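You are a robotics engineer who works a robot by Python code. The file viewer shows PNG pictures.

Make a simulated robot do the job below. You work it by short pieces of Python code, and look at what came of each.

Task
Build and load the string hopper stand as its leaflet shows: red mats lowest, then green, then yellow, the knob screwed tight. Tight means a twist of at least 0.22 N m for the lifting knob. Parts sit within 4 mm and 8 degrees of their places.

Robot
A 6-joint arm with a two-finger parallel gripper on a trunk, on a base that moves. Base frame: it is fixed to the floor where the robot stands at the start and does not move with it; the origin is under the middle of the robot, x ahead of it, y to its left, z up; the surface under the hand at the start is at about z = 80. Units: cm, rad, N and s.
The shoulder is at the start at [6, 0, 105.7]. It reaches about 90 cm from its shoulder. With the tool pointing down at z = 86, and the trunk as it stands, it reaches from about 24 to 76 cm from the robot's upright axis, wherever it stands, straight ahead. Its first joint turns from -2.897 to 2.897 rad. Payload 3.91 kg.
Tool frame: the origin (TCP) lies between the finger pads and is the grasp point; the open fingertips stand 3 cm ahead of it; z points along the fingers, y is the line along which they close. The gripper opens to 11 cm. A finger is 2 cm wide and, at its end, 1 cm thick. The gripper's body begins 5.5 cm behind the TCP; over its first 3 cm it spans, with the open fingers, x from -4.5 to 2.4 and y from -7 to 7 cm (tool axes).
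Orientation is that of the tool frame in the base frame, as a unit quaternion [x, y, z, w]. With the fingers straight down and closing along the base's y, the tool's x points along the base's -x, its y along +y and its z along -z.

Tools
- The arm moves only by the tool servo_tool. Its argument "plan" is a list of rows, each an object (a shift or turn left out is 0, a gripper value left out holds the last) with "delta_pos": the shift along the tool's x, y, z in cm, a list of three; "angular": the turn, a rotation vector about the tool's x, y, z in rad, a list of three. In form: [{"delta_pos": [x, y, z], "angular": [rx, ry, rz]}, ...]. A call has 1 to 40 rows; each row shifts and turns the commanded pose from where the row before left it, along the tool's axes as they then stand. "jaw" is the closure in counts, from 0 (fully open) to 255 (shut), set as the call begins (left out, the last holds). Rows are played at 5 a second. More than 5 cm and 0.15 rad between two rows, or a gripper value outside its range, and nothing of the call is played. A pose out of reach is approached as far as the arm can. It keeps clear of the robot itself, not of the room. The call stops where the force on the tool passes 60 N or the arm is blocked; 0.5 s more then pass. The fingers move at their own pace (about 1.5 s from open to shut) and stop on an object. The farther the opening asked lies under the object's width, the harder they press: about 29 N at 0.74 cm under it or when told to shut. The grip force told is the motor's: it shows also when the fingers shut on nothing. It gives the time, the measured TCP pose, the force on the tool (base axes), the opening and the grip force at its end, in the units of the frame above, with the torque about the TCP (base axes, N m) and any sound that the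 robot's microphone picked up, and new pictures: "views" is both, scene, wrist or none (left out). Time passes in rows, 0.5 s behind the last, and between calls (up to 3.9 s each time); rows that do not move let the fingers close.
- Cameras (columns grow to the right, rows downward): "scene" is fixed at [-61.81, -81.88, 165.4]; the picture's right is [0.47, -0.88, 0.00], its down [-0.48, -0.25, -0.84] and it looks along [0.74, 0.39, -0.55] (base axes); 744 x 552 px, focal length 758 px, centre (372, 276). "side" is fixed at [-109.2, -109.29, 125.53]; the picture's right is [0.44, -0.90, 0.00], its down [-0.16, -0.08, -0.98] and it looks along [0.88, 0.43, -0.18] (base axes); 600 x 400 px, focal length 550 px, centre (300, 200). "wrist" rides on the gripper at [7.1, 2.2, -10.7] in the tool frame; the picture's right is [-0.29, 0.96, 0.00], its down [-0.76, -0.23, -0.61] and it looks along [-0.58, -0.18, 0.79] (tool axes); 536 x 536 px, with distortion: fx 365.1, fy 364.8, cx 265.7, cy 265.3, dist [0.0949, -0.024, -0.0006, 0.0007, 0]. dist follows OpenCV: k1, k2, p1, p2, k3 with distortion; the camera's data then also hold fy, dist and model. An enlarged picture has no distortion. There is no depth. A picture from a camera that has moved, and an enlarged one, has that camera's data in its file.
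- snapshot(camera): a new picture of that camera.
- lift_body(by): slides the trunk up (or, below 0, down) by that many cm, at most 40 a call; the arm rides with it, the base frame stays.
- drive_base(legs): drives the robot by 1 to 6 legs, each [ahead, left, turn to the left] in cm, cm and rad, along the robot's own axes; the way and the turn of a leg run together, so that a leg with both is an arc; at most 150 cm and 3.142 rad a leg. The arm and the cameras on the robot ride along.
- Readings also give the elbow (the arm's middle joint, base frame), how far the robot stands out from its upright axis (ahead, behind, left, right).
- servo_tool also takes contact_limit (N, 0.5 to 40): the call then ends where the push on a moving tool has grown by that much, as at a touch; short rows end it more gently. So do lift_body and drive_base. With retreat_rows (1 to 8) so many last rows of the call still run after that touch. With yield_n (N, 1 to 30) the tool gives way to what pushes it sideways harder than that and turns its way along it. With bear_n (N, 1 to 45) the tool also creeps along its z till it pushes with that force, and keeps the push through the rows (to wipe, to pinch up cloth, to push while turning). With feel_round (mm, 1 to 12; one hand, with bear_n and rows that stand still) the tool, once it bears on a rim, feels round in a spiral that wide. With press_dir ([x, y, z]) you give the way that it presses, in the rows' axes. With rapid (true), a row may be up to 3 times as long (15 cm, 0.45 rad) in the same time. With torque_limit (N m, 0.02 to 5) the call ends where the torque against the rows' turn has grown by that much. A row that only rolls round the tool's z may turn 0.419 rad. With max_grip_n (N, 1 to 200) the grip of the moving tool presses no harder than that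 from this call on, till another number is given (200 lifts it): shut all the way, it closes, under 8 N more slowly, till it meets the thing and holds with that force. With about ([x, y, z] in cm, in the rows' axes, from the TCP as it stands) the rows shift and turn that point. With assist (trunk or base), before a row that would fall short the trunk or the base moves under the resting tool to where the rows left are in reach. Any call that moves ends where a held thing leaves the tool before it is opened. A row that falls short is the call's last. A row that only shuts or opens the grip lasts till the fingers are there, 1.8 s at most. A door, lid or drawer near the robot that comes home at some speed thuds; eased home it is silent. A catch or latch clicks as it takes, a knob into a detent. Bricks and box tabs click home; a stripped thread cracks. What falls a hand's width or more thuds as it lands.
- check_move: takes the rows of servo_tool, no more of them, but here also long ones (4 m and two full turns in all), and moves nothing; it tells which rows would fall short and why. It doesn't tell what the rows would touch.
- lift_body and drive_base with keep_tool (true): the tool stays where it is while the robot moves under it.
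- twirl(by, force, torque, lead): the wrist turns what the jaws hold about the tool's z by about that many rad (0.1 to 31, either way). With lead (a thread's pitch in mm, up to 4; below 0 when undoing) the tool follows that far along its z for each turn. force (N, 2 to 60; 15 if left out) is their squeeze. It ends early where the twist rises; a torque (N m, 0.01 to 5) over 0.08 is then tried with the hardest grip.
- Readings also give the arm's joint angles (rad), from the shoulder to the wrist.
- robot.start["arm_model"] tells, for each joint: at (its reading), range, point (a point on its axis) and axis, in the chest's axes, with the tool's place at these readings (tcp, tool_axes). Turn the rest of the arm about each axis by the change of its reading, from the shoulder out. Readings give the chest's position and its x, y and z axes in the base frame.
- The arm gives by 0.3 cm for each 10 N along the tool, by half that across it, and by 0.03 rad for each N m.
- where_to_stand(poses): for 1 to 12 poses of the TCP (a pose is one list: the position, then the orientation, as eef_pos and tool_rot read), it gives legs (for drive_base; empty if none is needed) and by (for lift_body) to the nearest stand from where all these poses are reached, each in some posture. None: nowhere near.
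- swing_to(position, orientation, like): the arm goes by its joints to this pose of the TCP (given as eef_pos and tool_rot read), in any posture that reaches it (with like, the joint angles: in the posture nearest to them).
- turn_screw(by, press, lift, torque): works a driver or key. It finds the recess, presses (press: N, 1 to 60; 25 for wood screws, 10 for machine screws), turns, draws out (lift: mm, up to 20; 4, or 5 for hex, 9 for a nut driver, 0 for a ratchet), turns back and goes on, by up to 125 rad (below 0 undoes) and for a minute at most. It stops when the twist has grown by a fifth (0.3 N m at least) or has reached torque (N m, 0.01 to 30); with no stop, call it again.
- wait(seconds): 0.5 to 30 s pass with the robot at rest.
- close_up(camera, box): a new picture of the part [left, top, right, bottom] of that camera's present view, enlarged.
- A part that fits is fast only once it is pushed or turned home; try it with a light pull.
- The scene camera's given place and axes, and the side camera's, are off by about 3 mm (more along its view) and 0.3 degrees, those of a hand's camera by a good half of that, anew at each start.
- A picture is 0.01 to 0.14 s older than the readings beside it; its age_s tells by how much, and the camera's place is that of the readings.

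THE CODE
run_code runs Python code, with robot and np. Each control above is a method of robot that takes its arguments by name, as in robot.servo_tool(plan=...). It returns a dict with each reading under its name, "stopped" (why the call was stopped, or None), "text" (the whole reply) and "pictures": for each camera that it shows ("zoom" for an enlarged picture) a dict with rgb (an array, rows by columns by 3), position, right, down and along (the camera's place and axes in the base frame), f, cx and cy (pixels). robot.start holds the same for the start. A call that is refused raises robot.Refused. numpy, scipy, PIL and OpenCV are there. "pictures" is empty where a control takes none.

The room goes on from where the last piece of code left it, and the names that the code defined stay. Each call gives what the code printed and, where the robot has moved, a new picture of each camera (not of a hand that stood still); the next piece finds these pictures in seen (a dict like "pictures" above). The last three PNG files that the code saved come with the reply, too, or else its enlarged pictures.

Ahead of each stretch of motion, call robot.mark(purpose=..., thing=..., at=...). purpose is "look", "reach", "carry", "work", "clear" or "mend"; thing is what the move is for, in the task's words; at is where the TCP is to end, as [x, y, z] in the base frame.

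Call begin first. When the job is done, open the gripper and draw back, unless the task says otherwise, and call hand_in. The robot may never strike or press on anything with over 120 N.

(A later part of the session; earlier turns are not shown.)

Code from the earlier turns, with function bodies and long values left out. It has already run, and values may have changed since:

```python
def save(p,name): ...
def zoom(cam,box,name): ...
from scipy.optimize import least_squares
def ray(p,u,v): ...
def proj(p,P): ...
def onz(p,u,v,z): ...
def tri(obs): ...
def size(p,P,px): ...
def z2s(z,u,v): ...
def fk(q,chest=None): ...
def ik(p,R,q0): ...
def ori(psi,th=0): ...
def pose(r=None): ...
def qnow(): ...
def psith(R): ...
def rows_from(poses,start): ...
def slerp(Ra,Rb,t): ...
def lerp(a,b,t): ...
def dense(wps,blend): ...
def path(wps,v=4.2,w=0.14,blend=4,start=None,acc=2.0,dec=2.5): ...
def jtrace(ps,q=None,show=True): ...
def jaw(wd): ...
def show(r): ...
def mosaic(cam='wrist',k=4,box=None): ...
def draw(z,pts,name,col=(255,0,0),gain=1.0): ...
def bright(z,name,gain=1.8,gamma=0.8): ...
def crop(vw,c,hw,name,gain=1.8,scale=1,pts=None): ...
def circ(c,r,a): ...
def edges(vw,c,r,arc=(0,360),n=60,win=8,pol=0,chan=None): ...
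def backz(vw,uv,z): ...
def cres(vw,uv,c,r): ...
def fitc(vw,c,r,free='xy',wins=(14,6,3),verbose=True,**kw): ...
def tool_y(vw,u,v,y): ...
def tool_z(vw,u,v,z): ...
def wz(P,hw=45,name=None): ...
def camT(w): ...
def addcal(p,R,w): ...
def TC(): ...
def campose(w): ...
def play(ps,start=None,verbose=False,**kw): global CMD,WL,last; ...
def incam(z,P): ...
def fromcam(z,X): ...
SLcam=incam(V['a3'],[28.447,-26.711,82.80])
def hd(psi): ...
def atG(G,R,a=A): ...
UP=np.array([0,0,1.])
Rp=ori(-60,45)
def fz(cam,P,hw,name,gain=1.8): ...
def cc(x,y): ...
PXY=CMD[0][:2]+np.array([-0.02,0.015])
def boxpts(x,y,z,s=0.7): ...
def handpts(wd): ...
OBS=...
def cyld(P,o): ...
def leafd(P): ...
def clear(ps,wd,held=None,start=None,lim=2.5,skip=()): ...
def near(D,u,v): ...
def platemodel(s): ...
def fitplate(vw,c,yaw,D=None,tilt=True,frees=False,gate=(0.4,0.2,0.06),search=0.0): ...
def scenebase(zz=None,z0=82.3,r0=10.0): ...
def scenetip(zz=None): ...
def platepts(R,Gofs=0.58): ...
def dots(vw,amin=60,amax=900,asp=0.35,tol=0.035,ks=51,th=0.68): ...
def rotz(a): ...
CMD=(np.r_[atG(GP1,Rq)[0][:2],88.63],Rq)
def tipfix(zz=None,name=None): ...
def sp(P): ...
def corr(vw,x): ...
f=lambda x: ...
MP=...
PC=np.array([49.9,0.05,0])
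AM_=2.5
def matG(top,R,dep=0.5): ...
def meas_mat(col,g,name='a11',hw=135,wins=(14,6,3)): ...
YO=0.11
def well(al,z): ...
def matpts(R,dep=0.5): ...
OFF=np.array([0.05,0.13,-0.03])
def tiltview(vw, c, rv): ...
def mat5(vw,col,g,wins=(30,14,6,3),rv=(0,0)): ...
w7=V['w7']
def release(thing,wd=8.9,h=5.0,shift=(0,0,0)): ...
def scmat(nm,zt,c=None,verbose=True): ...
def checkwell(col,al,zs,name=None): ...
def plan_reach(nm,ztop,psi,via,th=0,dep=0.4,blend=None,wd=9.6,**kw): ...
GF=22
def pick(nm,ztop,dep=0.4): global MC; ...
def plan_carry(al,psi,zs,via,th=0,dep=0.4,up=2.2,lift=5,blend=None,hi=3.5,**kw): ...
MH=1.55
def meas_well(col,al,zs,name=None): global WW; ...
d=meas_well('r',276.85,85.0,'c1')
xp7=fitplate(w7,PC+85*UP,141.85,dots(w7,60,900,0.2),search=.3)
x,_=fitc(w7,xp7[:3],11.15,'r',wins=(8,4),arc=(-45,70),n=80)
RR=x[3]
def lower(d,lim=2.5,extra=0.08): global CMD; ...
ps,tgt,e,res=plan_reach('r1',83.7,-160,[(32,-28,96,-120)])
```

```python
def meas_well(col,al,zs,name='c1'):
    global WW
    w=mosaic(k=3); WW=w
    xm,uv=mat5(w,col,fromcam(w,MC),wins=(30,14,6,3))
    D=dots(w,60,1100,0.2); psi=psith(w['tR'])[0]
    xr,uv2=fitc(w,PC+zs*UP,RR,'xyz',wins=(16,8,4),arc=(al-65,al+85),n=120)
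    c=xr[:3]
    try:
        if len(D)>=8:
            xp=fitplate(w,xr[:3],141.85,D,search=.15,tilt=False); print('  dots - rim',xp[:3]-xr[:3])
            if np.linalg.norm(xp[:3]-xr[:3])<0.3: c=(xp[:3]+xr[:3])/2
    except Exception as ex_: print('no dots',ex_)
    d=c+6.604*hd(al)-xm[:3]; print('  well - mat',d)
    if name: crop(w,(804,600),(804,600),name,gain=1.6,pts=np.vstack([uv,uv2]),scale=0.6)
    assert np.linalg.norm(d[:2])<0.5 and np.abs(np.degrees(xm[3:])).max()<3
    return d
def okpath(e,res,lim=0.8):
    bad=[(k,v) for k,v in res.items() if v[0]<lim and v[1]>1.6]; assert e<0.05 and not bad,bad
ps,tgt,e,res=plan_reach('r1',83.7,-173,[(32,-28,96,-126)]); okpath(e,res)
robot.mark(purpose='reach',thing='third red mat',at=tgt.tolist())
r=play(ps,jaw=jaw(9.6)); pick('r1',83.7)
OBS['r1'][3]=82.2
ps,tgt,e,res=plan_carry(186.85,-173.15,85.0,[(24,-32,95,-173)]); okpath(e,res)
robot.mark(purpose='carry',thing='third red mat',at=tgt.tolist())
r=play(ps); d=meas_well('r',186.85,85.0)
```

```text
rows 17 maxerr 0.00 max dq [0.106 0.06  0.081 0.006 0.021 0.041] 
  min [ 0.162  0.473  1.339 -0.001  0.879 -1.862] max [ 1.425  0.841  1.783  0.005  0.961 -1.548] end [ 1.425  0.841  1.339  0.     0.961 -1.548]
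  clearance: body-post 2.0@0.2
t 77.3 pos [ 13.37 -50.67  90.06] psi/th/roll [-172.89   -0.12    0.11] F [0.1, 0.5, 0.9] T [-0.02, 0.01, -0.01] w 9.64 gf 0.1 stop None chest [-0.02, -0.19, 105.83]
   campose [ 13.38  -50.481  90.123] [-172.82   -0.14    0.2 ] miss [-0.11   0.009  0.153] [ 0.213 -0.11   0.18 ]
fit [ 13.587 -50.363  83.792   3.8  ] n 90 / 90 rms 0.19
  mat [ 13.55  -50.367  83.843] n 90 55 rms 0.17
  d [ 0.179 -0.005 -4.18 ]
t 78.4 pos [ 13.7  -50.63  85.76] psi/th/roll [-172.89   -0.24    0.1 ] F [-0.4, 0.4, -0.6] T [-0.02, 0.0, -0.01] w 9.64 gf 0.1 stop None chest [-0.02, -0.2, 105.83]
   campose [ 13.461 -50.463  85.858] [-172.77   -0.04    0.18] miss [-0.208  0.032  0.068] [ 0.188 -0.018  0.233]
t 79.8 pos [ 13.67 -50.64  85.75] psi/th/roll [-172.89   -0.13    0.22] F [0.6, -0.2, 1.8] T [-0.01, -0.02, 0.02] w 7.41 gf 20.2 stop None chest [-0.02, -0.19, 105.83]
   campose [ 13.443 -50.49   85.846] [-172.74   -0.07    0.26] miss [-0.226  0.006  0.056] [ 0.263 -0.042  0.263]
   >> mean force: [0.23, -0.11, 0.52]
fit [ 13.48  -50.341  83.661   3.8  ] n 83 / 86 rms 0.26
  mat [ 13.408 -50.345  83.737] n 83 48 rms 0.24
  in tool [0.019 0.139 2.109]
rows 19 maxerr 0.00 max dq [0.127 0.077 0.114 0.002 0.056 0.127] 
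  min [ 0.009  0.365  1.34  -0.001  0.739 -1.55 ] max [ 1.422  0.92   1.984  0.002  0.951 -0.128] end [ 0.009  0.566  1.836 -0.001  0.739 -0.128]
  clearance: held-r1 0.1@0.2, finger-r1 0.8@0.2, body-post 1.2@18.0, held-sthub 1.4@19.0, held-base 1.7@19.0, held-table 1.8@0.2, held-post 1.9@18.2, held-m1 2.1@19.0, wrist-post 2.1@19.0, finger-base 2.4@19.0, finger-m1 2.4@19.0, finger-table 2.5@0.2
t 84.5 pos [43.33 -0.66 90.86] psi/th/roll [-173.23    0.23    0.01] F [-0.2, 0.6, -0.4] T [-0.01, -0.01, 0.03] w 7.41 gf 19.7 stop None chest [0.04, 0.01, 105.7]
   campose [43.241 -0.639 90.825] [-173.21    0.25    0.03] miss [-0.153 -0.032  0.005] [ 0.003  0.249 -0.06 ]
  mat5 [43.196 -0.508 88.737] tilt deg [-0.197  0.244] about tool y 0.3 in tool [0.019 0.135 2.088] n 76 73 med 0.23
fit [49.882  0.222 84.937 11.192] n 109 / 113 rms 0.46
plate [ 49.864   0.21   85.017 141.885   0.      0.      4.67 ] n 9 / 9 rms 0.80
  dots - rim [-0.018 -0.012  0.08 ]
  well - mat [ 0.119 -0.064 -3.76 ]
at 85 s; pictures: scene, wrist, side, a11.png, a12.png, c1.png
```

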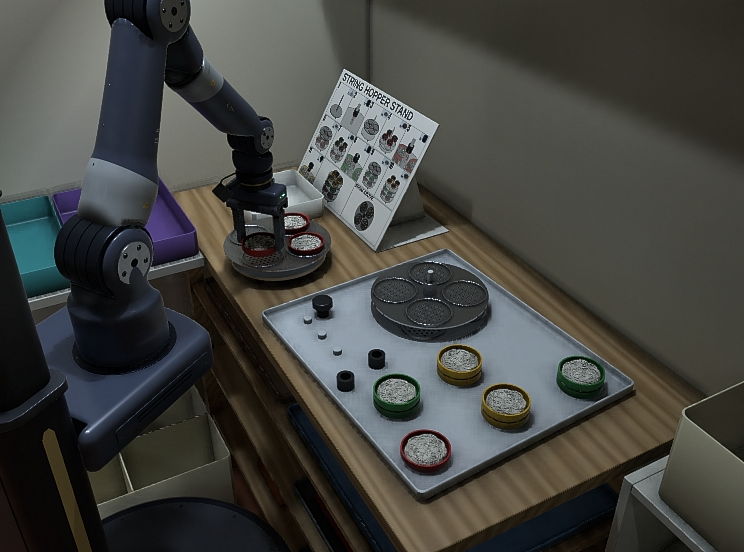

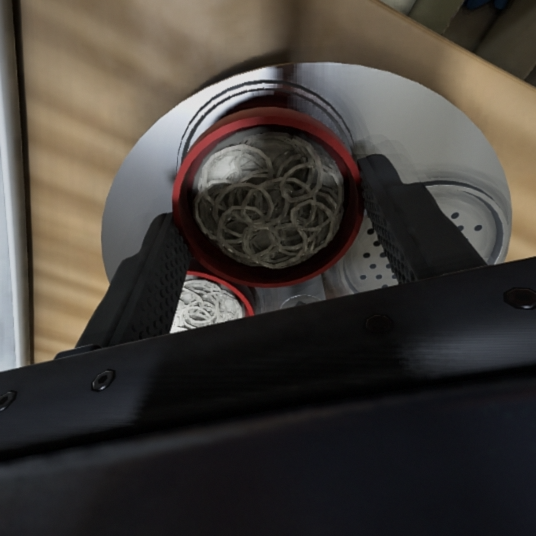

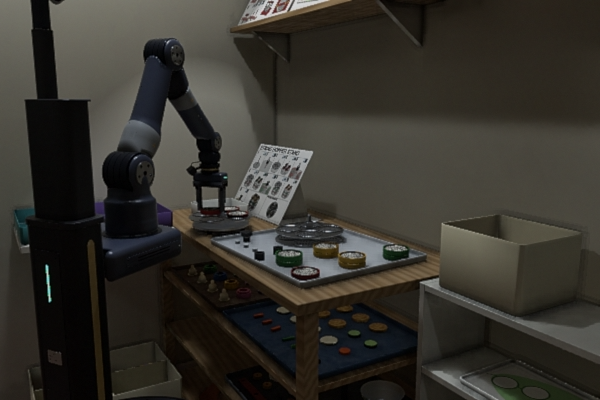

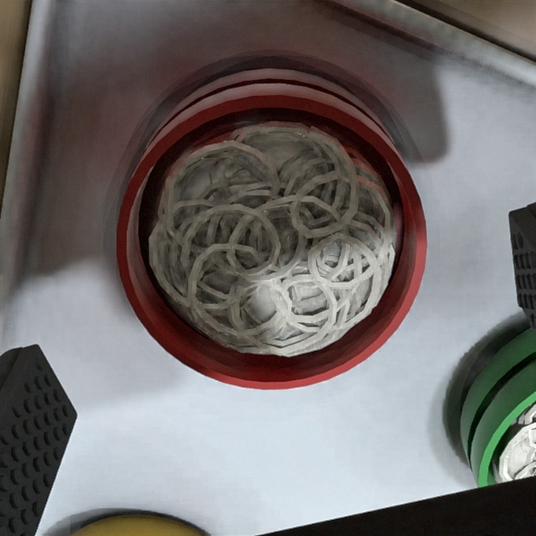

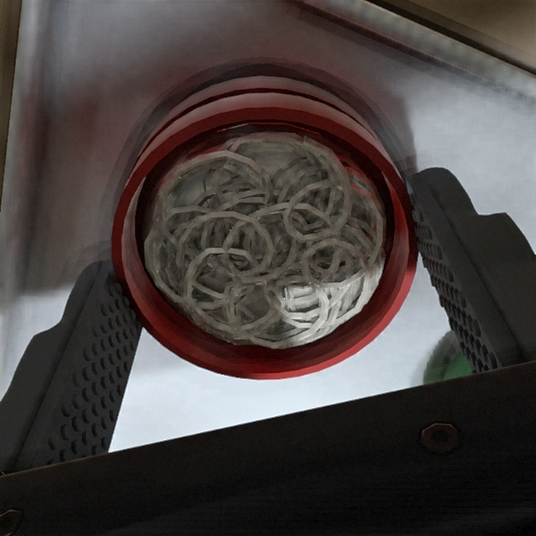

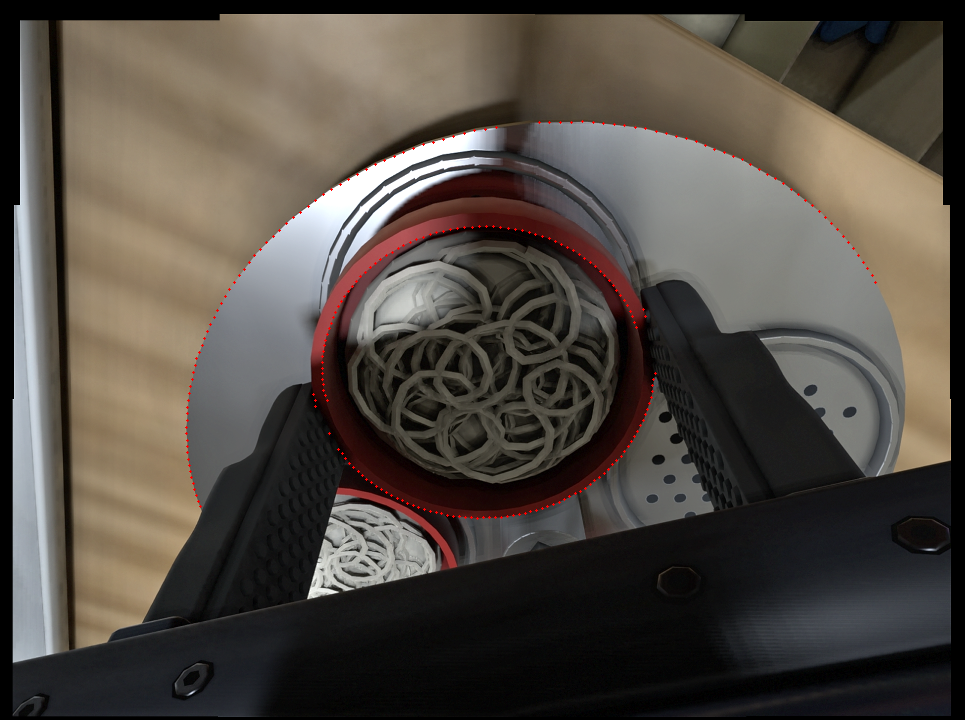

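```python
def checkwell(col,al,zs,name=None):
    w=mosaic(k=3); xr,uv2=fitc(w,PC+zs*UP,RR,'xyz',wins=(16,8,4),arc=(al-75,al+85),n=120)
    xm,uv=mat5(w,col,well(al,zs+MH),wins=(20,8,3)); e=xm[:3]-(xr[:3]+6.604*hd(al)); print('  SEAT mat - well',e)
    if name: crop(w,(804,600),(804,600),name,gain=1.6,pts=np.vstack([uv,uv2]),scale=0.6)
    assert np.linalg.norm(e[:2])<0.3 and abs(e[2]-MH)<0.2 and np.abs(np.degrees(xm[3:])).max()<2
r=lower(d); r=release('third red mat',h=5.5,shift=0.6*hd(186.85)); checkwell('r',186.85,85.0,'c2')
OBS['m2']=[*well(186.85,0)[:2],3.8,86.6]; MP['r1']=[13.5,-50.45]
ps,tgt,e,res=plan_reach('r1',82.15,122,[(28,-24,95,158)]); okpath(e,res)
robot.mark(purpose='reach',thing='fourth red mat',at=tgt.tolist())
r=play(ps,jaw=jaw(9.6)); pick('r1',82.15)
del OBS['r1']
ps,tgt,e,res=plan_carry(96.85,96.85,85.0,[(22,-33,95,115),(41,5,97,100)],hi=4.5)
```

```text
t 86.0 pos [43.54 -0.79 88.66] psi/th/roll [-173.23    0.11    0.01] F [0.4, 0.4, 1.1] T [0.05, -0.06, 0.01] w 7.41 gf 19.3 stop None chest [0.05, 0.01, 105.71]
   campose [43.471 -0.718 88.62 ] [-173.24    0.15    0.01] miss [-0.041 -0.046  0.09 ] [-0.009  0.146 -0.092]
  went down 2.29 of 2.29
t 88.2 pos [42.81 -0.96 94.07] psi/th/roll [-173.23    0.11    0.01] F [1.3, 0.0, 0.3] T [-0.02, 0.03, -0.02] w 8.94 gf 0.0 stop None chest [0.03, 0.01, 105.7]
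   campose [42.74  -0.931 94.035] [-173.29    0.1     0.02] miss [-0.177 -0.187  0.006] [ 0.012  0.106 -0.139]
fit [49.909  0.199 84.933 11.192] n 107 / 109 rms 0.38
  mat5 [43.319 -0.634 86.517] tilt deg [ 0.202 -0.075] about tool y -0.1 in tool [-0.623  0.224  7.517] n 90 90 med 0.23
  SEAT mat - well [-0.034 -0.045  1.584]
rows 17 maxerr 0.00 max dq [0.13  0.071 0.102 0.001 0.031 0.054] 
  min [ 0.026  0.352  1.35  -0.001  0.789 -0.496] max [ 1.422  0.866  2.     0.     0.924 -0.143] end [ 1.422  0.866  1.35   0.     0.924 -0.41 ]
  clearance: body-post 1.8@0.2, finger-g1 2.0@15.5
t 92.7 pos [ 13.53 -50.42  88.53] psi/th/roll [122.1    0.1   -0.06] F [-0.1, 0.4, 0.2] T [-0.02, -0.02, 0.03] w 9.62 gf 0.0 stop None chest [0.02, -0.14, 105.67]
   campose [ 13.395 -50.27   88.613] [122.02   0.03   0.02] miss [-0.155  0.05   0.193] [ 0.034 -0.004  0.018]
fit [ 13.585 -50.418  82.277   3.8  ] n 90 / 90 rms 0.21
  mat [ 13.599 -50.448  82.233] n 90 59 rms 0.20
  d [ 0.11  -0.237 -4.28 ]
t 93.8 pos [ 13.58 -50.69  84.19] psi/th/roll [122.1    0.1   -0.06] F [-0.1, 0.8, 0.7] T [-0.02, -0.01, -0.01] w 9.62 gf 0.0 stop None chest [0.02, -0.15, 105.66]
   campose [ 13.529 -50.692  84.133] [122.17   0.13  -0.02] miss [-0.131 -0.135 -0.008] [0.103 0.087 0.17 ]
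t 95.3 pos [ 13.57 -50.7   84.21] psi/th/roll [122.1    0.16   0.04] F [-0.4, 0.5, 0.8] T [0.02, -0.02, -0.02] w 7.45 gf 19.7 stop None chest [0.02, -0.14, 105.67]
   campose [ 13.56  -50.536  84.253] [122.1    0.19   0.01] miss [-0.1    0.021  0.113] [0.169 0.091 0.101]
   >> mean force: [-0.05, 0.06, 0.86]
fit [ 13.626 -50.395  82.181   3.8  ] n 83 / 83 rms 0.23
  mat [ 13.63  -50.397  82.176] n 83 51 rms 0.21
  in tool [0.074 0.134 2.077]
rows 22 maxerr 0.00 max dq [0.142 0.098 0.126 0.002 0.052 0.167] 
  min [-0.16   0.258  1.335 -0.002  0.815 -0.408] max [1.421 0.955 2.061 0.    0.939 1.611] end [-0.16   0.68   1.616 -0.001  0.845  1.611]
  clearance: held-table 0.1@0.2, finger-table 0.8@0.2, body-post 1.3@19.8, held-sthub 1.6@22.0, held-base 1.7@22.0, held-post 2.0@19.8, held-m0 2.1@22.0, held-m2 2.2@22.0, wrist-post 2.3@22.0, finger-base 2.4@22.0
at 95 s; pictures: scene, wrist, side, c2.png, a11.png, a12.png
```

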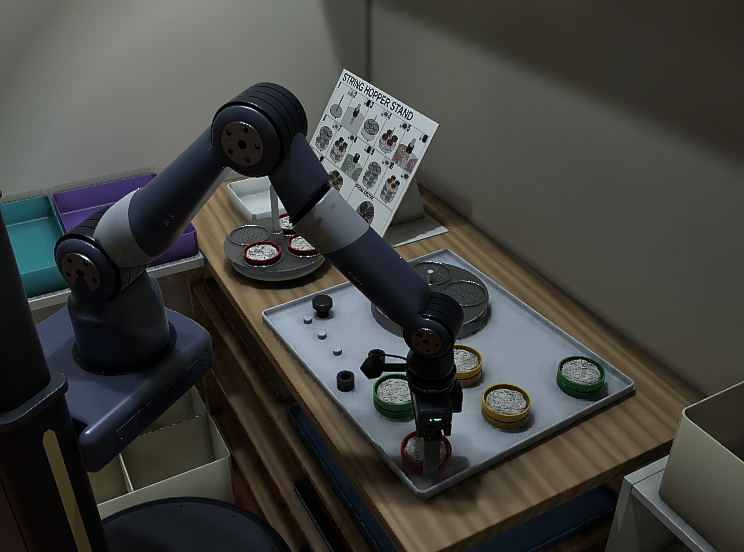

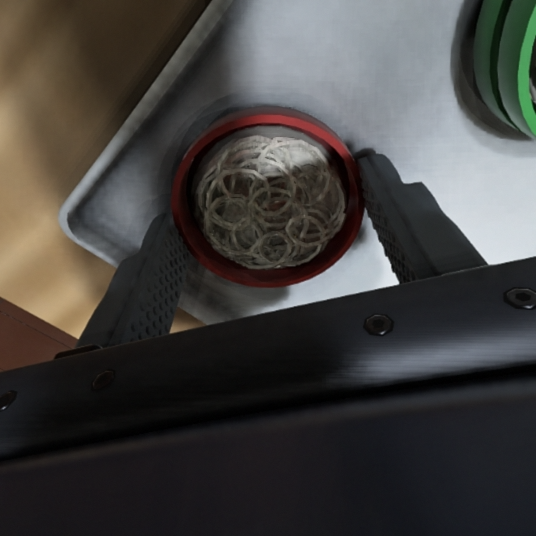

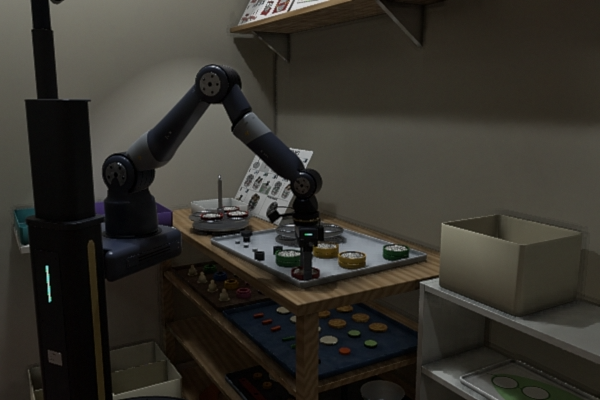

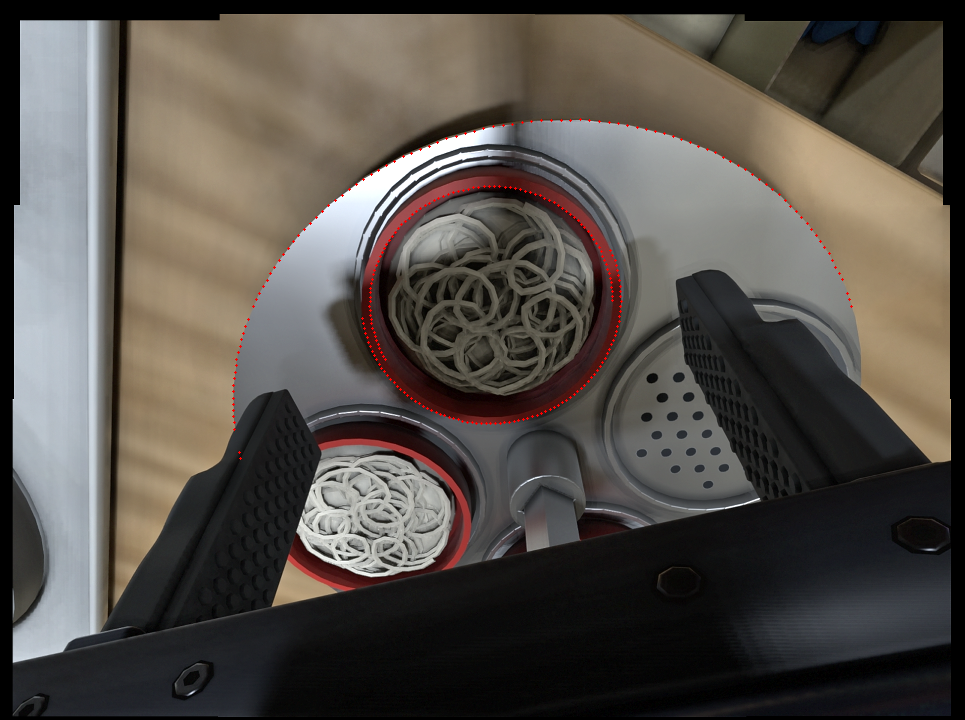

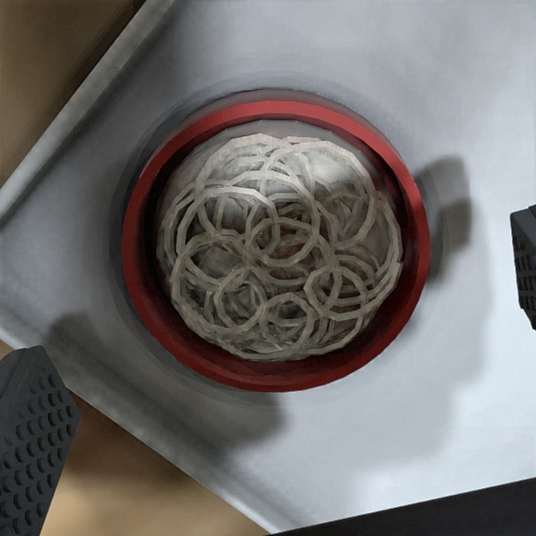

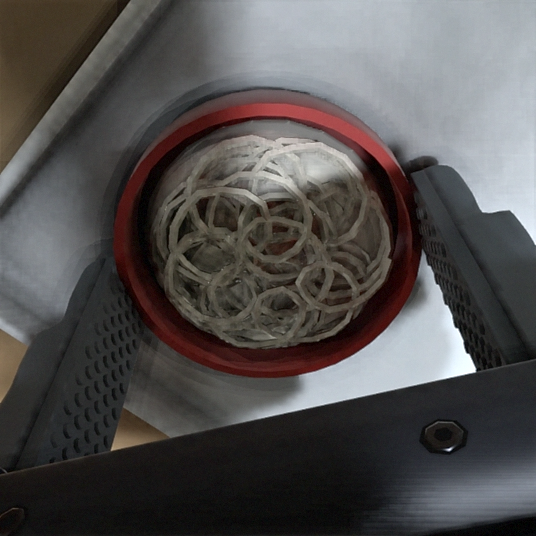

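```python
ps,tgt,e,res=plan_carry(96.85,96.85,85.0,[(22,-33,95,115),(40.5,7,97,100)],hi=4.5); okpath(e,res)
robot.mark(purpose='carry',thing='fourth red mat',at=tgt.tolist())
r=play(ps); d=meas_well('r',96.85,85.0)
r=lower(d); r=release('fourth red mat',h=5.5,shift=0.6*hd(96.85)); checkwell('r',96.85,85.0,'c2')
```

```text
rows 22 maxerr 0.00 max dq [0.148 0.101 0.13  0.002 0.053 0.173] 
  min [-0.175  0.242  1.335 -0.002  0.81  -0.408] max [1.421 0.955 2.082 0.    0.938 1.611] end [-0.16   0.68   1.616 -0.001  0.845  1.611]
  clearance: held-table 0.1@0.2, finger-table 0.8@0.2, body-post 1.4@21.0, held-sthub 1.6@22.0, held-base 1.7@22.0, held-post 2.1@21.0, held-m0 2.1@22.0, held-m2 2.2@22.0, wrist-post 2.3@22.0, finger-base 2.4@22.0
t 100.8 pos [49.18  6.65 90.84] psi/th/roll [96.81  0.1  -0.24] F [0.7, 0.1, 0.1] T [-0.01, 0.01, 0.02] w 7.45 gf 19.8 stop None chest [0.05, -0.03, 105.7]
   campose [49.025  6.714 90.837] [96.79  0.06 -0.19] miss [-0.137 -0.023  0.017] [ 0.039  0.197 -0.065]
  mat5 [49.141  6.802 88.776] tilt deg [-0.224  0.214] about tool y -0.2 in tool [0.072 0.132 2.061] n 78 74 med 0.25
fit [50.101  0.154 84.984 11.192] n 104 / 110 rms 0.51
  well - mat [ 0.173 -0.092 -3.792]
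t 103.1 pos [49.15  6.52 88.72] psi/th/roll [96.81  0.1  -0.24] F [0.1, 1.0, 0.2] T [0.0, -0.02, 0.0] w 7.45 gf 19.9 stop stopped in row 6: the force on the tool changed by as much as was asked; the commanded pose now lies on the row's line, as far along as the tool got chest [0.05, -0.03, 105.7]
   campose [49.245  6.578 88.634] [96.88  0.11 -0.19] miss [-0.09  -0.067  0.136] [0.084 0.202 0.035]
   >> stopped in row 6: the force on the tool changed by as much as was asked; the commanded pose now lies on the row's line, as far along as the tool got
   CMD reset
  went down 2.17 of 2.32
t 104.9 pos [49.13  7.12 94.14] psi/th/roll [96.81 -0.07 -0.25] F [-0.1, 0.0, -0.1] T [0.0, 0.03, 0.0] w 8.87 gf 0.0 stop None chest [0.04, -0.03, 105.7]
   campose [49.16   7.174 94.15 ] [96.74 -0.03 -0.19] miss [-0.104 -0.067  0.004] [-0.056  0.181 -0.108]
fit [50.14   0.106 85.063 11.192] n 106 / 110 rms 0.41
  mat5 [49.376  6.599 86.635] tilt deg [-0.035 -0.14 ] about tool y -0.1 in tool [-0.592  0.171  7.515] n 90 90 med 0.24
  SEAT mat - well [ 0.023 -0.063  1.572]
at 105 s; pictures: scene, wrist, side, c1.png, c2.png
```

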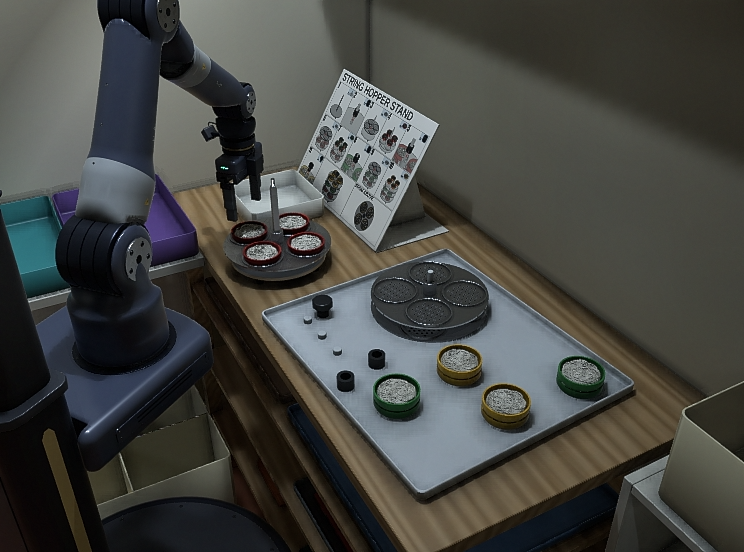

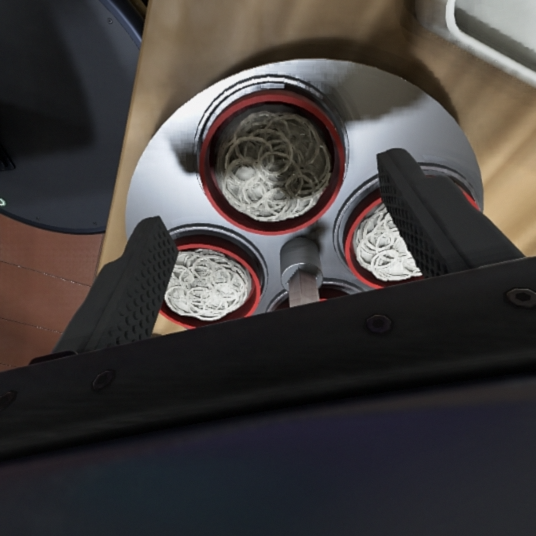

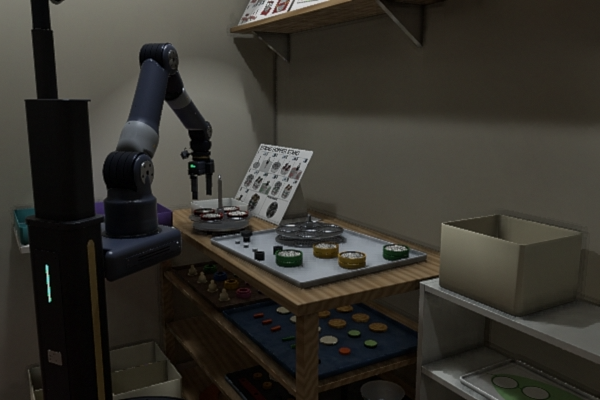

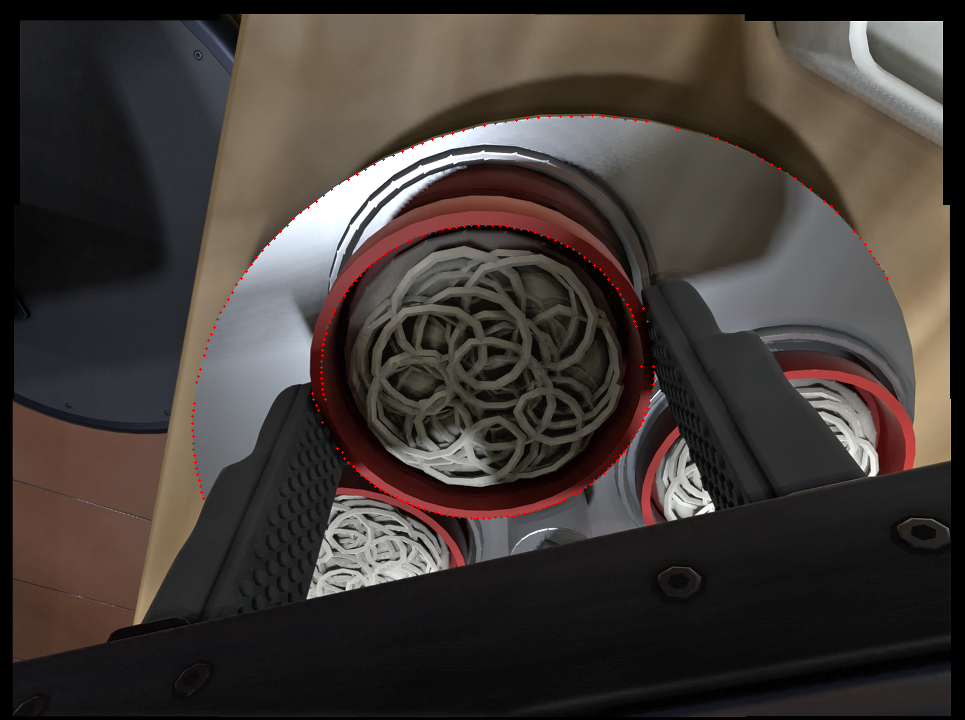

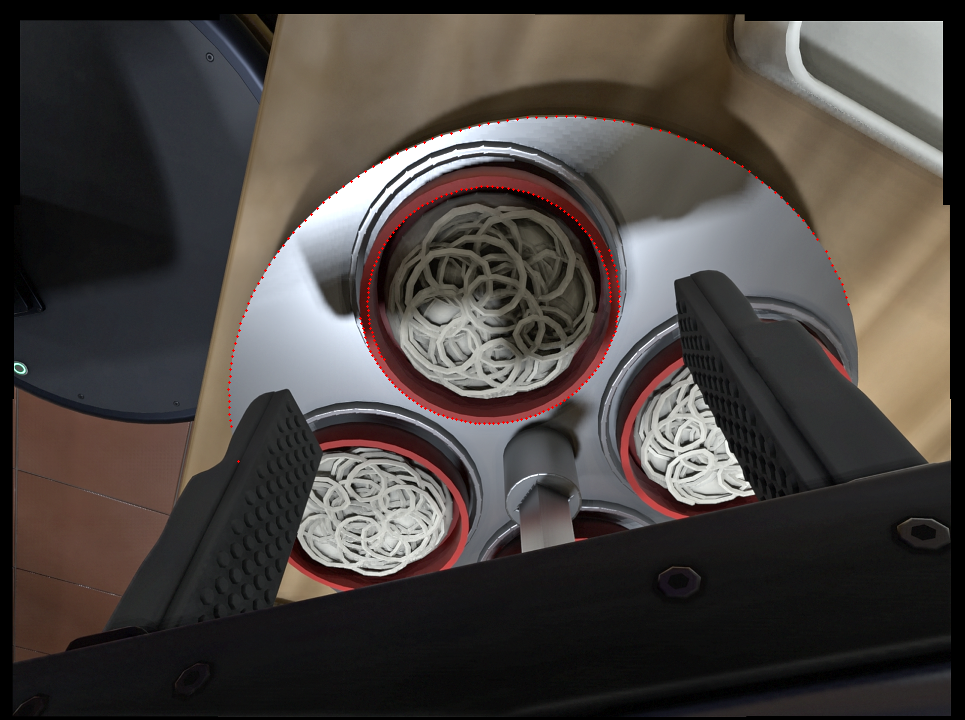

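```python
OBS['m3']=[*well(96.85,0)[:2],3.8,86.6]
SL={'sl2':np.array([28.95,-34.28,82.72]),'sl3':np.array([21.38,-32.36,82.72])}
Rs=ori(-80,45); SLt=TC()[0]+TC()[1]@SLcam; print(SLt)
def atS(top,R): return (np.array(top,float)-R@SLt,R)
wps=[(np.array([39,8,98.]),ori(135,0)),(np.array([34,-14,99.]),ori(212,20)),atS(SL['sl2']+OFF+4*UP,Rs)]
ps=path(wps,start=CMD,blend=[7,12],dec=3); Q,e=jtrace(ps); res=clear(ps,8.9); print(Q[::3])
print(robot.check_move(plan=rows_from(ps+[atS(SL['sl2'],Rs)],CMD))['text'])
```

```text
[0.294 0.133 1.685]
rows 26 maxerr 0.00 max dq [0.074 0.06  0.065 0.339 0.095 0.184] 
  min [-0.206  0.323  1.595 -2.248  0.57  -0.868] max [0.735 0.706 2.165 0.011 1.15  1.613] end [ 0.735  0.706  2.165 -2.248  0.592 -0.298]
  clearance: body-post 1.9@0.2
[[-0.162  0.616  1.595  0.002  0.934  1.613]
 [-0.194  0.501  1.725 -0.001  0.916  1.367]
 [-0.177  0.36   1.861  0.01   0.95   0.926]
 [-0.033  0.323  1.889 -0.011  1.052  0.385]
 [ 0.125  0.343  1.87  -0.112  1.141 -0.127]
 [ 0.24   0.379  1.879 -0.297  1.124 -0.544]
 [ 0.339  0.426  1.951 -0.575  0.961 -0.824]
 [ 0.465  0.513  2.073 -1.084  0.688 -0.817]
 [ 0.671  0.662  2.159 -2.008  0.57  -0.403]]
every row is in reach
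at 105 s; pictures: scene, wrist, side
```

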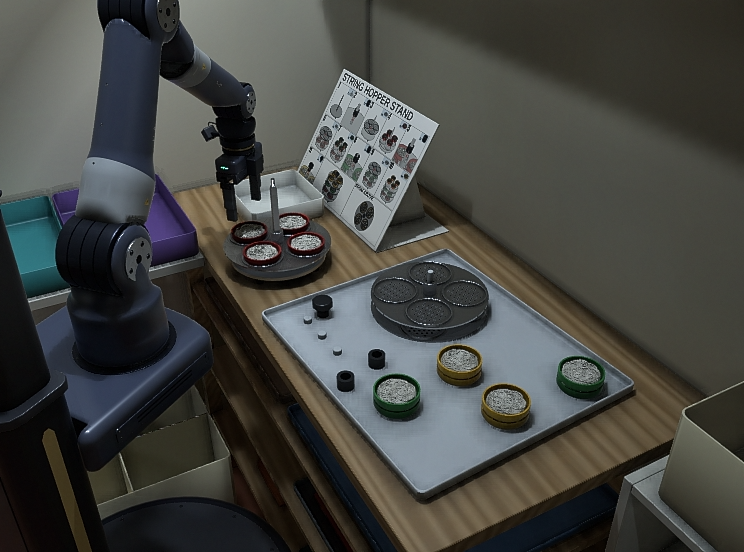

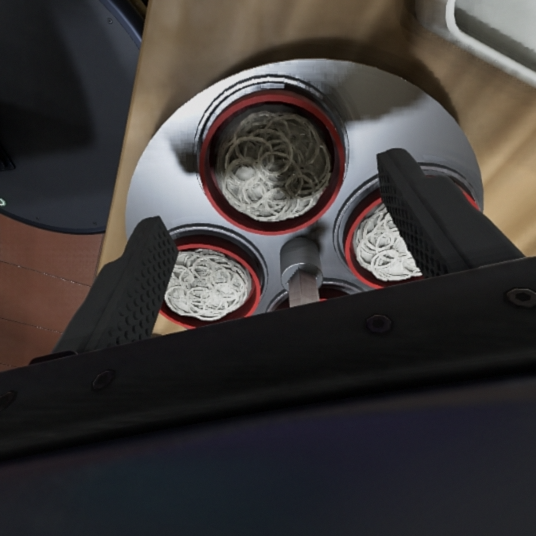

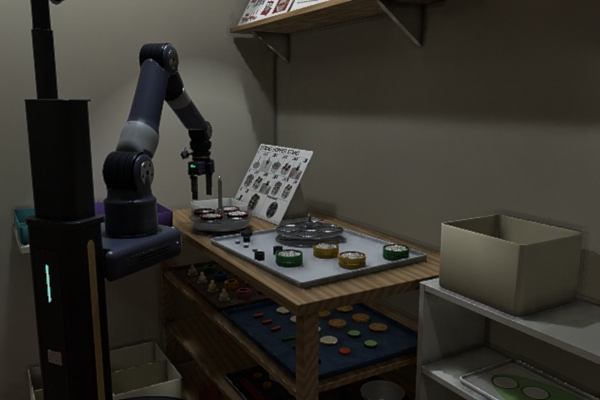

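```python
Rs=ori(-100,45)
wps=[(np.array([39,8,98.]),ori(135,0)),(np.array([34,-14,99.]),ori(205,20)),atS(SL['sl2']+OFF+4*UP,Rs)]
ps=path(wps,start=CMD,blend=[7,12],dec=3); Q,e=jtrace(ps); res=clear(ps,8.9); okpath(e,res); clear([atS(SL['sl2'],Rs)],5.4,start=ps[-1])
robot.mark(purpose='reach',thing='second sleeve',at=atS(SL['sl2'],Rs)[0].tolist())
r=play(ps,jaw=jaw(5.4))
def meas_sleeve(g,name='a1',hw=60):
    z=wz(g,hw,name); a,u1=fitc(z,g,1.5,'xyz',wins=(20,8,3),arc=(psith(z['tR'])[0]-130,psith(z['tR'])[0]+60)); b,u2=fitc(z,a[:3],0.92,'xyz',wins=(6,3))
    s=least_squares(lambda c:np.r_[cres(z,u1,c,1.5),cres(z,u2,c,0.921)],a[:3],loss='cauchy'); print('  sleeve',s.x); assert np.linalg.norm(a[:3]-b[:3])<0.25
    return z,s.x
def pick_sleeve(nm):
    z,c=meas_sleeve(SL[nm]); d=c-fromcam(z,SLcam); print('  d',d); assert np.linalg.norm(d+4*UP)<0.6
    R=CMD[1]; ps=path([(CMD[0]+d*[1,1,0.4],R),(CMD[0]+d,R)],start=CMD,v=2.2,blend=1.0,acc=1.5,dec=2)
    r=play(ps); assert not r['stopped'] and np.linalg.norm(r['wrist_force'])<4
    r=play([CMD],jaw=255,max_grip_n=20); assert 2.6<r['grip_width']<3.1
    z,c=meas_sleeve(fromcam(WL,SLcam),'a3'); print('  vs ref',c-fromcam(z,SLcam)); del OBS[nm]; return incam(z,c)
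SC2=pick_sleeve('sl2')
```

```text
rows 24 maxerr 0.00 max dq [0.064 0.059 0.064 0.227 0.082 0.188] 
  min [-0.205  0.322  1.595 -1.614  0.694 -0.79 ] max [0.619 0.742 2.029 0.015 1.167 1.613] end [ 0.619  0.742  2.029 -1.614  0.694 -0.537]
  clearance: body-post 1.9@0.2, finger-sl3 2.4@24.0
  clearance: finger-table 0.4@1.0, finger-sl2 1.1@0.8, finger-sl3 2.2@1.0
t 110.1 pos [ 29.18 -33.01  87.54] psi/th/roll [-100.1    44.92    0.22] F [0.0, -0.2, 0.0] T [0.0, -0.01, 0.04] w 5.33 gf 0.1 stop None chest [-0.0, 0.03, 105.72]
   campose [ 29.246 -32.953  87.6  ] [-100.21   45.03    0.21] miss [-0.127 -0.158 -0.074] [ 0.009  0.214 -0.21 ]
fit [ 28.981 -34.192  82.717   1.5  ] n 57 / 59 rms 0.27
fit [ 28.982 -34.198  82.697   0.92 ] n 57 / 58 rms 0.23
  sleeve [ 28.982 -34.197  82.698]
  d [ 0.116  0.107 -3.921]
t 111.1 pos [ 29.35 -32.88  83.63] psi/th/roll [-100.2    45.18    0.24] F [0.8, 0.1, 0.6] T [0.0, -0.01, -0.01] w 5.33 gf 0.0 stop None chest [0.01, 0.02, 105.72]
   campose [ 29.339 -32.799  83.642] [-100.22   45.04    0.15] miss [-0.151 -0.111 -0.111] [-0.012  0.157 -0.224]
t 113.1 pos [ 29.42 -32.77  83.64] psi/th/roll [-100.18   44.9     0.01] F [-0.2, 0.2, 0.4] T [0.0, -0.07, 0.01] w 2.83 gf 18.3 stop None chest [0.01, 0.03, 105.72]
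   campose [ 29.514 -32.779  83.607] [-100.17   44.85    0.07] miss [ 0.024 -0.091 -0.145] [ 0.161  0.044 -0.174]
   >> mean force: [-0.18, -0.2, 0.03]
fit [ 29.142 -34.147  82.675   1.5  ] n 51 / 54 rms 0.40
fit [ 29.142 -34.142  82.686   0.92 ] n 58 / 59 rms 0.26
  sleeve [ 29.142 -34.144  82.68 ]
  vs ref [ 0.003 -0.017  0.06 ]
at 113 s; pictures: scene, wrist, side, a1.png, a3.png
```

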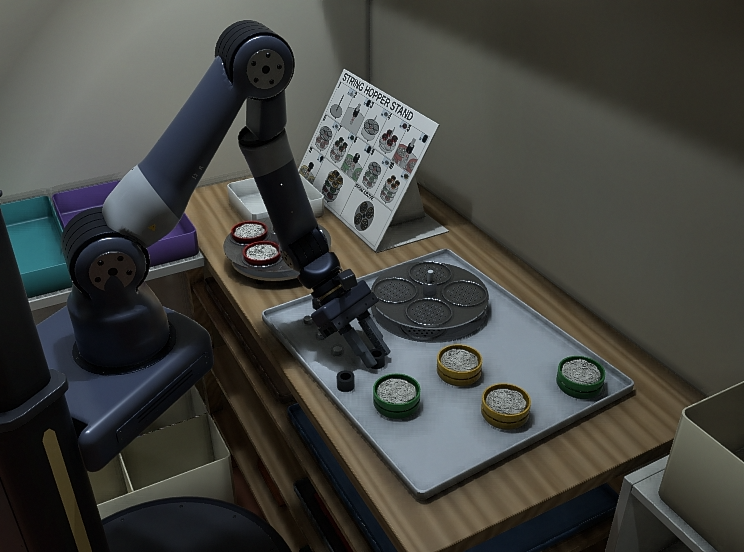

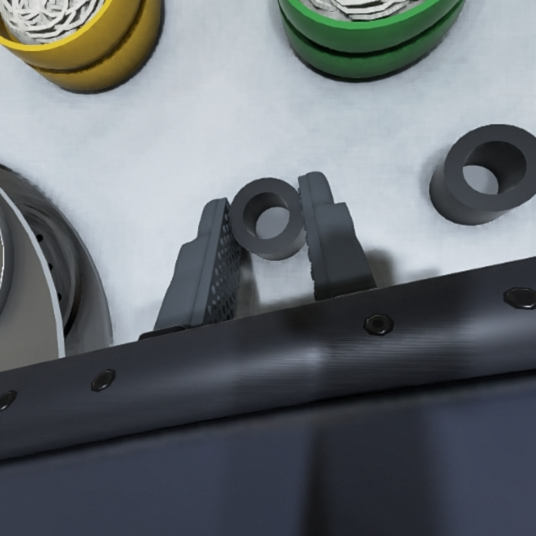

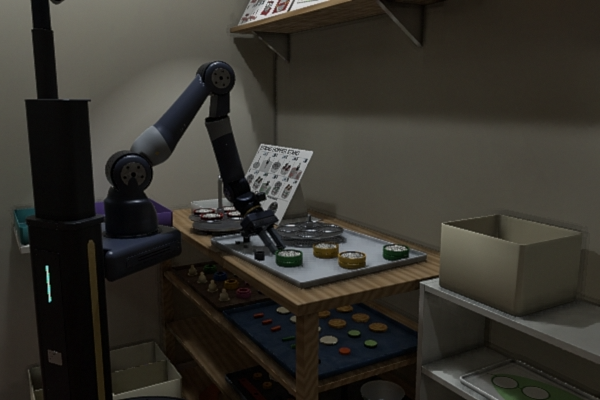

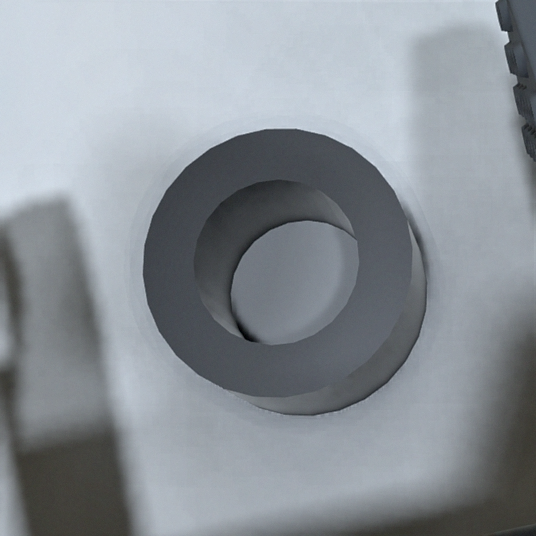

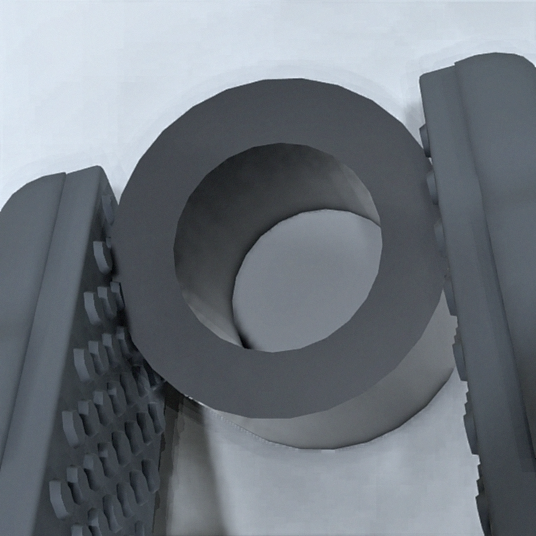

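```python
def sleevepts(R):
    a=np.linspace(0,2*np.pi,40); P=np.vstack([np.stack([r_*np.cos(a),r_*np.sin(a),0*a+dz],1) for r_,dz in ((1.5,0),(1.5,-1.1),(1.5,-2.2),(.92,-2.2))]); return P@R+SLt
def carry_sleeve(thing,via,zend):
    wps=[(CMD[0]+5*UP,CMD[1]),via,(np.r_[PXY,105.2],Rp),(np.r_[PXY,102.85],Rp)]
    ps=path(wps,start=CMD,blend=[2.5,9,2],acc=3,dec=4); Q,e=jtrace(ps); res=clear(ps[:-1],2.85,held=sleevepts(CMD[1])); okpath(e,res,0.5)
    robot.mark(purpose='carry',thing=thing,at=np.r_[PXY,zend].tolist()); return play(ps)
def tip_in_sleeve(SCx):
    z=wz(fromcam(WL,SCx)-1.2*UP,45,'a5'); st,_=fitc(z,fromcam(z,SCx),0.92,'xyz',wins=(8,3))
    return z,st
r=carry_sleeve('second sleeve',atG([37,-19,104.5],ori(-80,45)),91)
z,st=tip_in_sleeve(SC2)
```

```text
rows 16 maxerr 0.00 max dq [0.113 0.112 0.064 0.12  0.068 0.133] 
  min [-0.373  0.199  1.73  -1.733  0.697 -1.225] max [ 0.621  0.871  2.098 -0.919  1.076 -0.379] end [-0.373  0.461  1.744 -0.944  1.042 -1.174]
  clearance: held-table 0.2@0.2, held-post 0.6@15.0, finger-table 0.6@0.2, finger-post 1.0@15.0
t 117.2 pos [ 49.22   1.3  102.84] psi/th/roll [-59.93  45.11   0.06] F [0.2, -0.5, -0.1] T [-0.01, 0.0, 0.0] w 2.83 gf 18.0 stop None chest [0.12, 0.04, 105.66]
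   campose [ 49.256   1.291 102.943] [-59.87  45.1    0.14] miss [-0.121 -0.23   0.093] [-0.156  0.073  0.133]
fit [ 49.859  -0.001 102.038   0.92 ] n 55 / 56 rms 0.39
at 117 s; pictures: scene, wrist, side, a5.png
```

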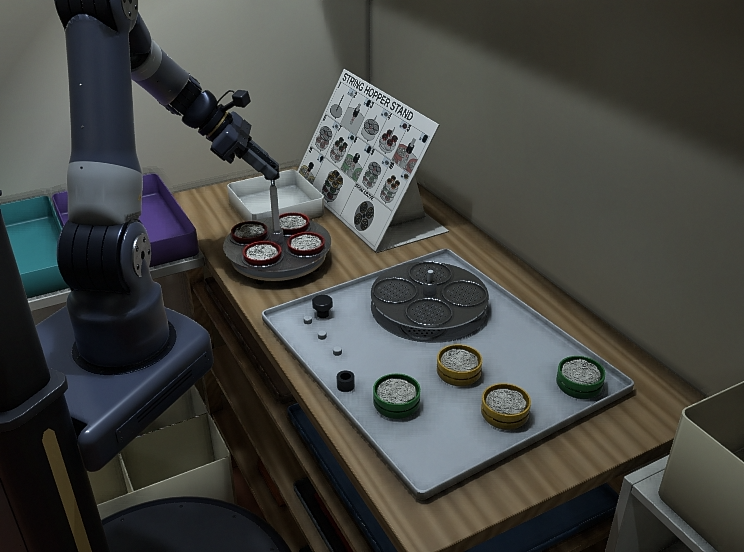

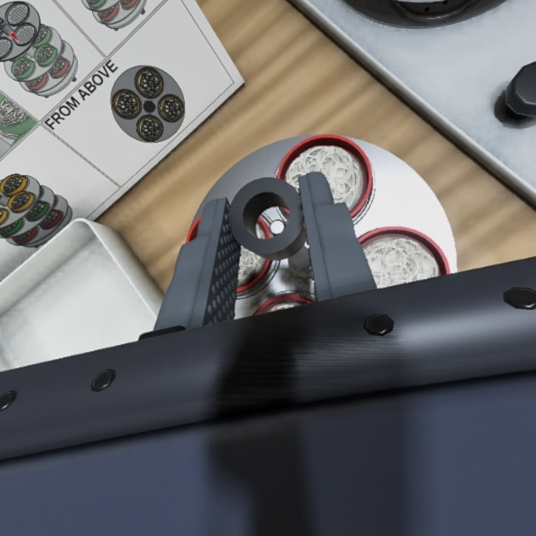

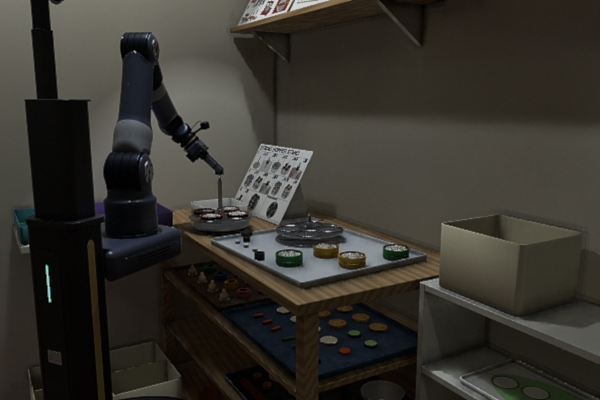

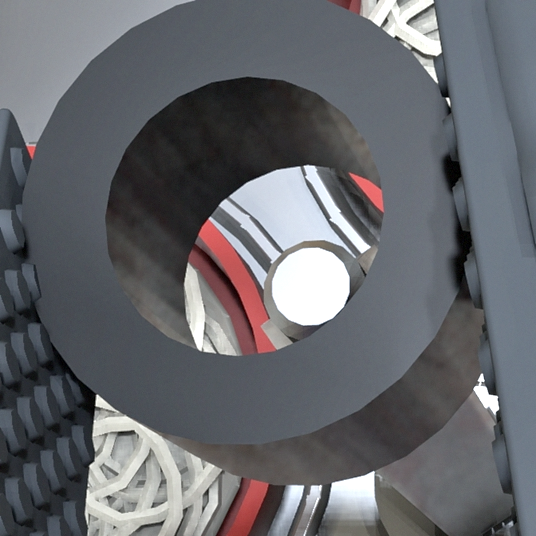

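```python
tip,_=fitc(z,onz(z,311,286,99.55),0.299,'xyz',wins=(8,3),pol=-1); d=tip[:3]-st[:3]; print(d)
t2=onz(z,*proj(z,tip[:3])[0],99.55); d=(t2-st[:3]); print(d); assert np.linalg.norm(d[:2])<0.3
def slide(d,h,lim=6,n0=(0.3,0.7,1.1,1.5,1.9,2.3,2.7)):
    global CMD
    p0,R=CMD; dd=np.r_[d[:2],0]; hs=[x for x in n0 if x<h-0.3]; hs=hs+list(np.linspace(hs[-1],h,int(np.ceil((h-hs[-1])/0.5))+1)[1:])
    ps=[(p0+dd*min(1,(i+1)/2)-x*UP,R) for i,x in enumerate(hs)]
    r=play(ps,contact_limit=lim)
    if r['stopped']: CMD=(np.r_[(p0+dd)[:2],(CMD[0][2]+pose()[0][2])/2-0.08],R)
    print('  went down %.2f of %.2f'%(p0[2]-CMD[0][2],h)); return r
r=slide(d*0.7,st[2]-2.2-87.7+0.35)
print('sleeve bottom',fromcam(WL,SC2)-2.2*UP)
zd=fz('side',PC+89*UP,30,'e2',2.5)
```

```text
fit [49.86  -0.061 99.585  0.299] n 60 / 60 rms 0.19
[ 0.001 -0.06  -2.453]
[ 0.01  -0.066 -2.488]
t 123.3 pos [49.43  1.26 90.66] psi/th/roll [-59.93  45.11   0.06] F [-0.7, 0.1, 0.9] T [0.0, -0.02, -0.02] w 2.83 gf 18.9 stop stopped in row 27: the force on the tool changed by as much as was asked; the commanded pose now lies on the row's line, as far along as the tool got chest [0.13, 0.05, 105.66]
   campose [49.347  1.36  90.831] [-59.98  45.1    0.08] miss [-0.038 -0.115  0.47 ] [-0.124  0.024  0.022]
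   >> stopped in row 27: the force on the tool changed by as much as was asked; the commanded pose now lies on the row's line, as far along as the tool got
   CMD reset
  went down 12.18 of 12.49
sleeve bottom [49.944  0.075 87.717]
at 123 s; pictures: scene, wrist, side, e2.png
```

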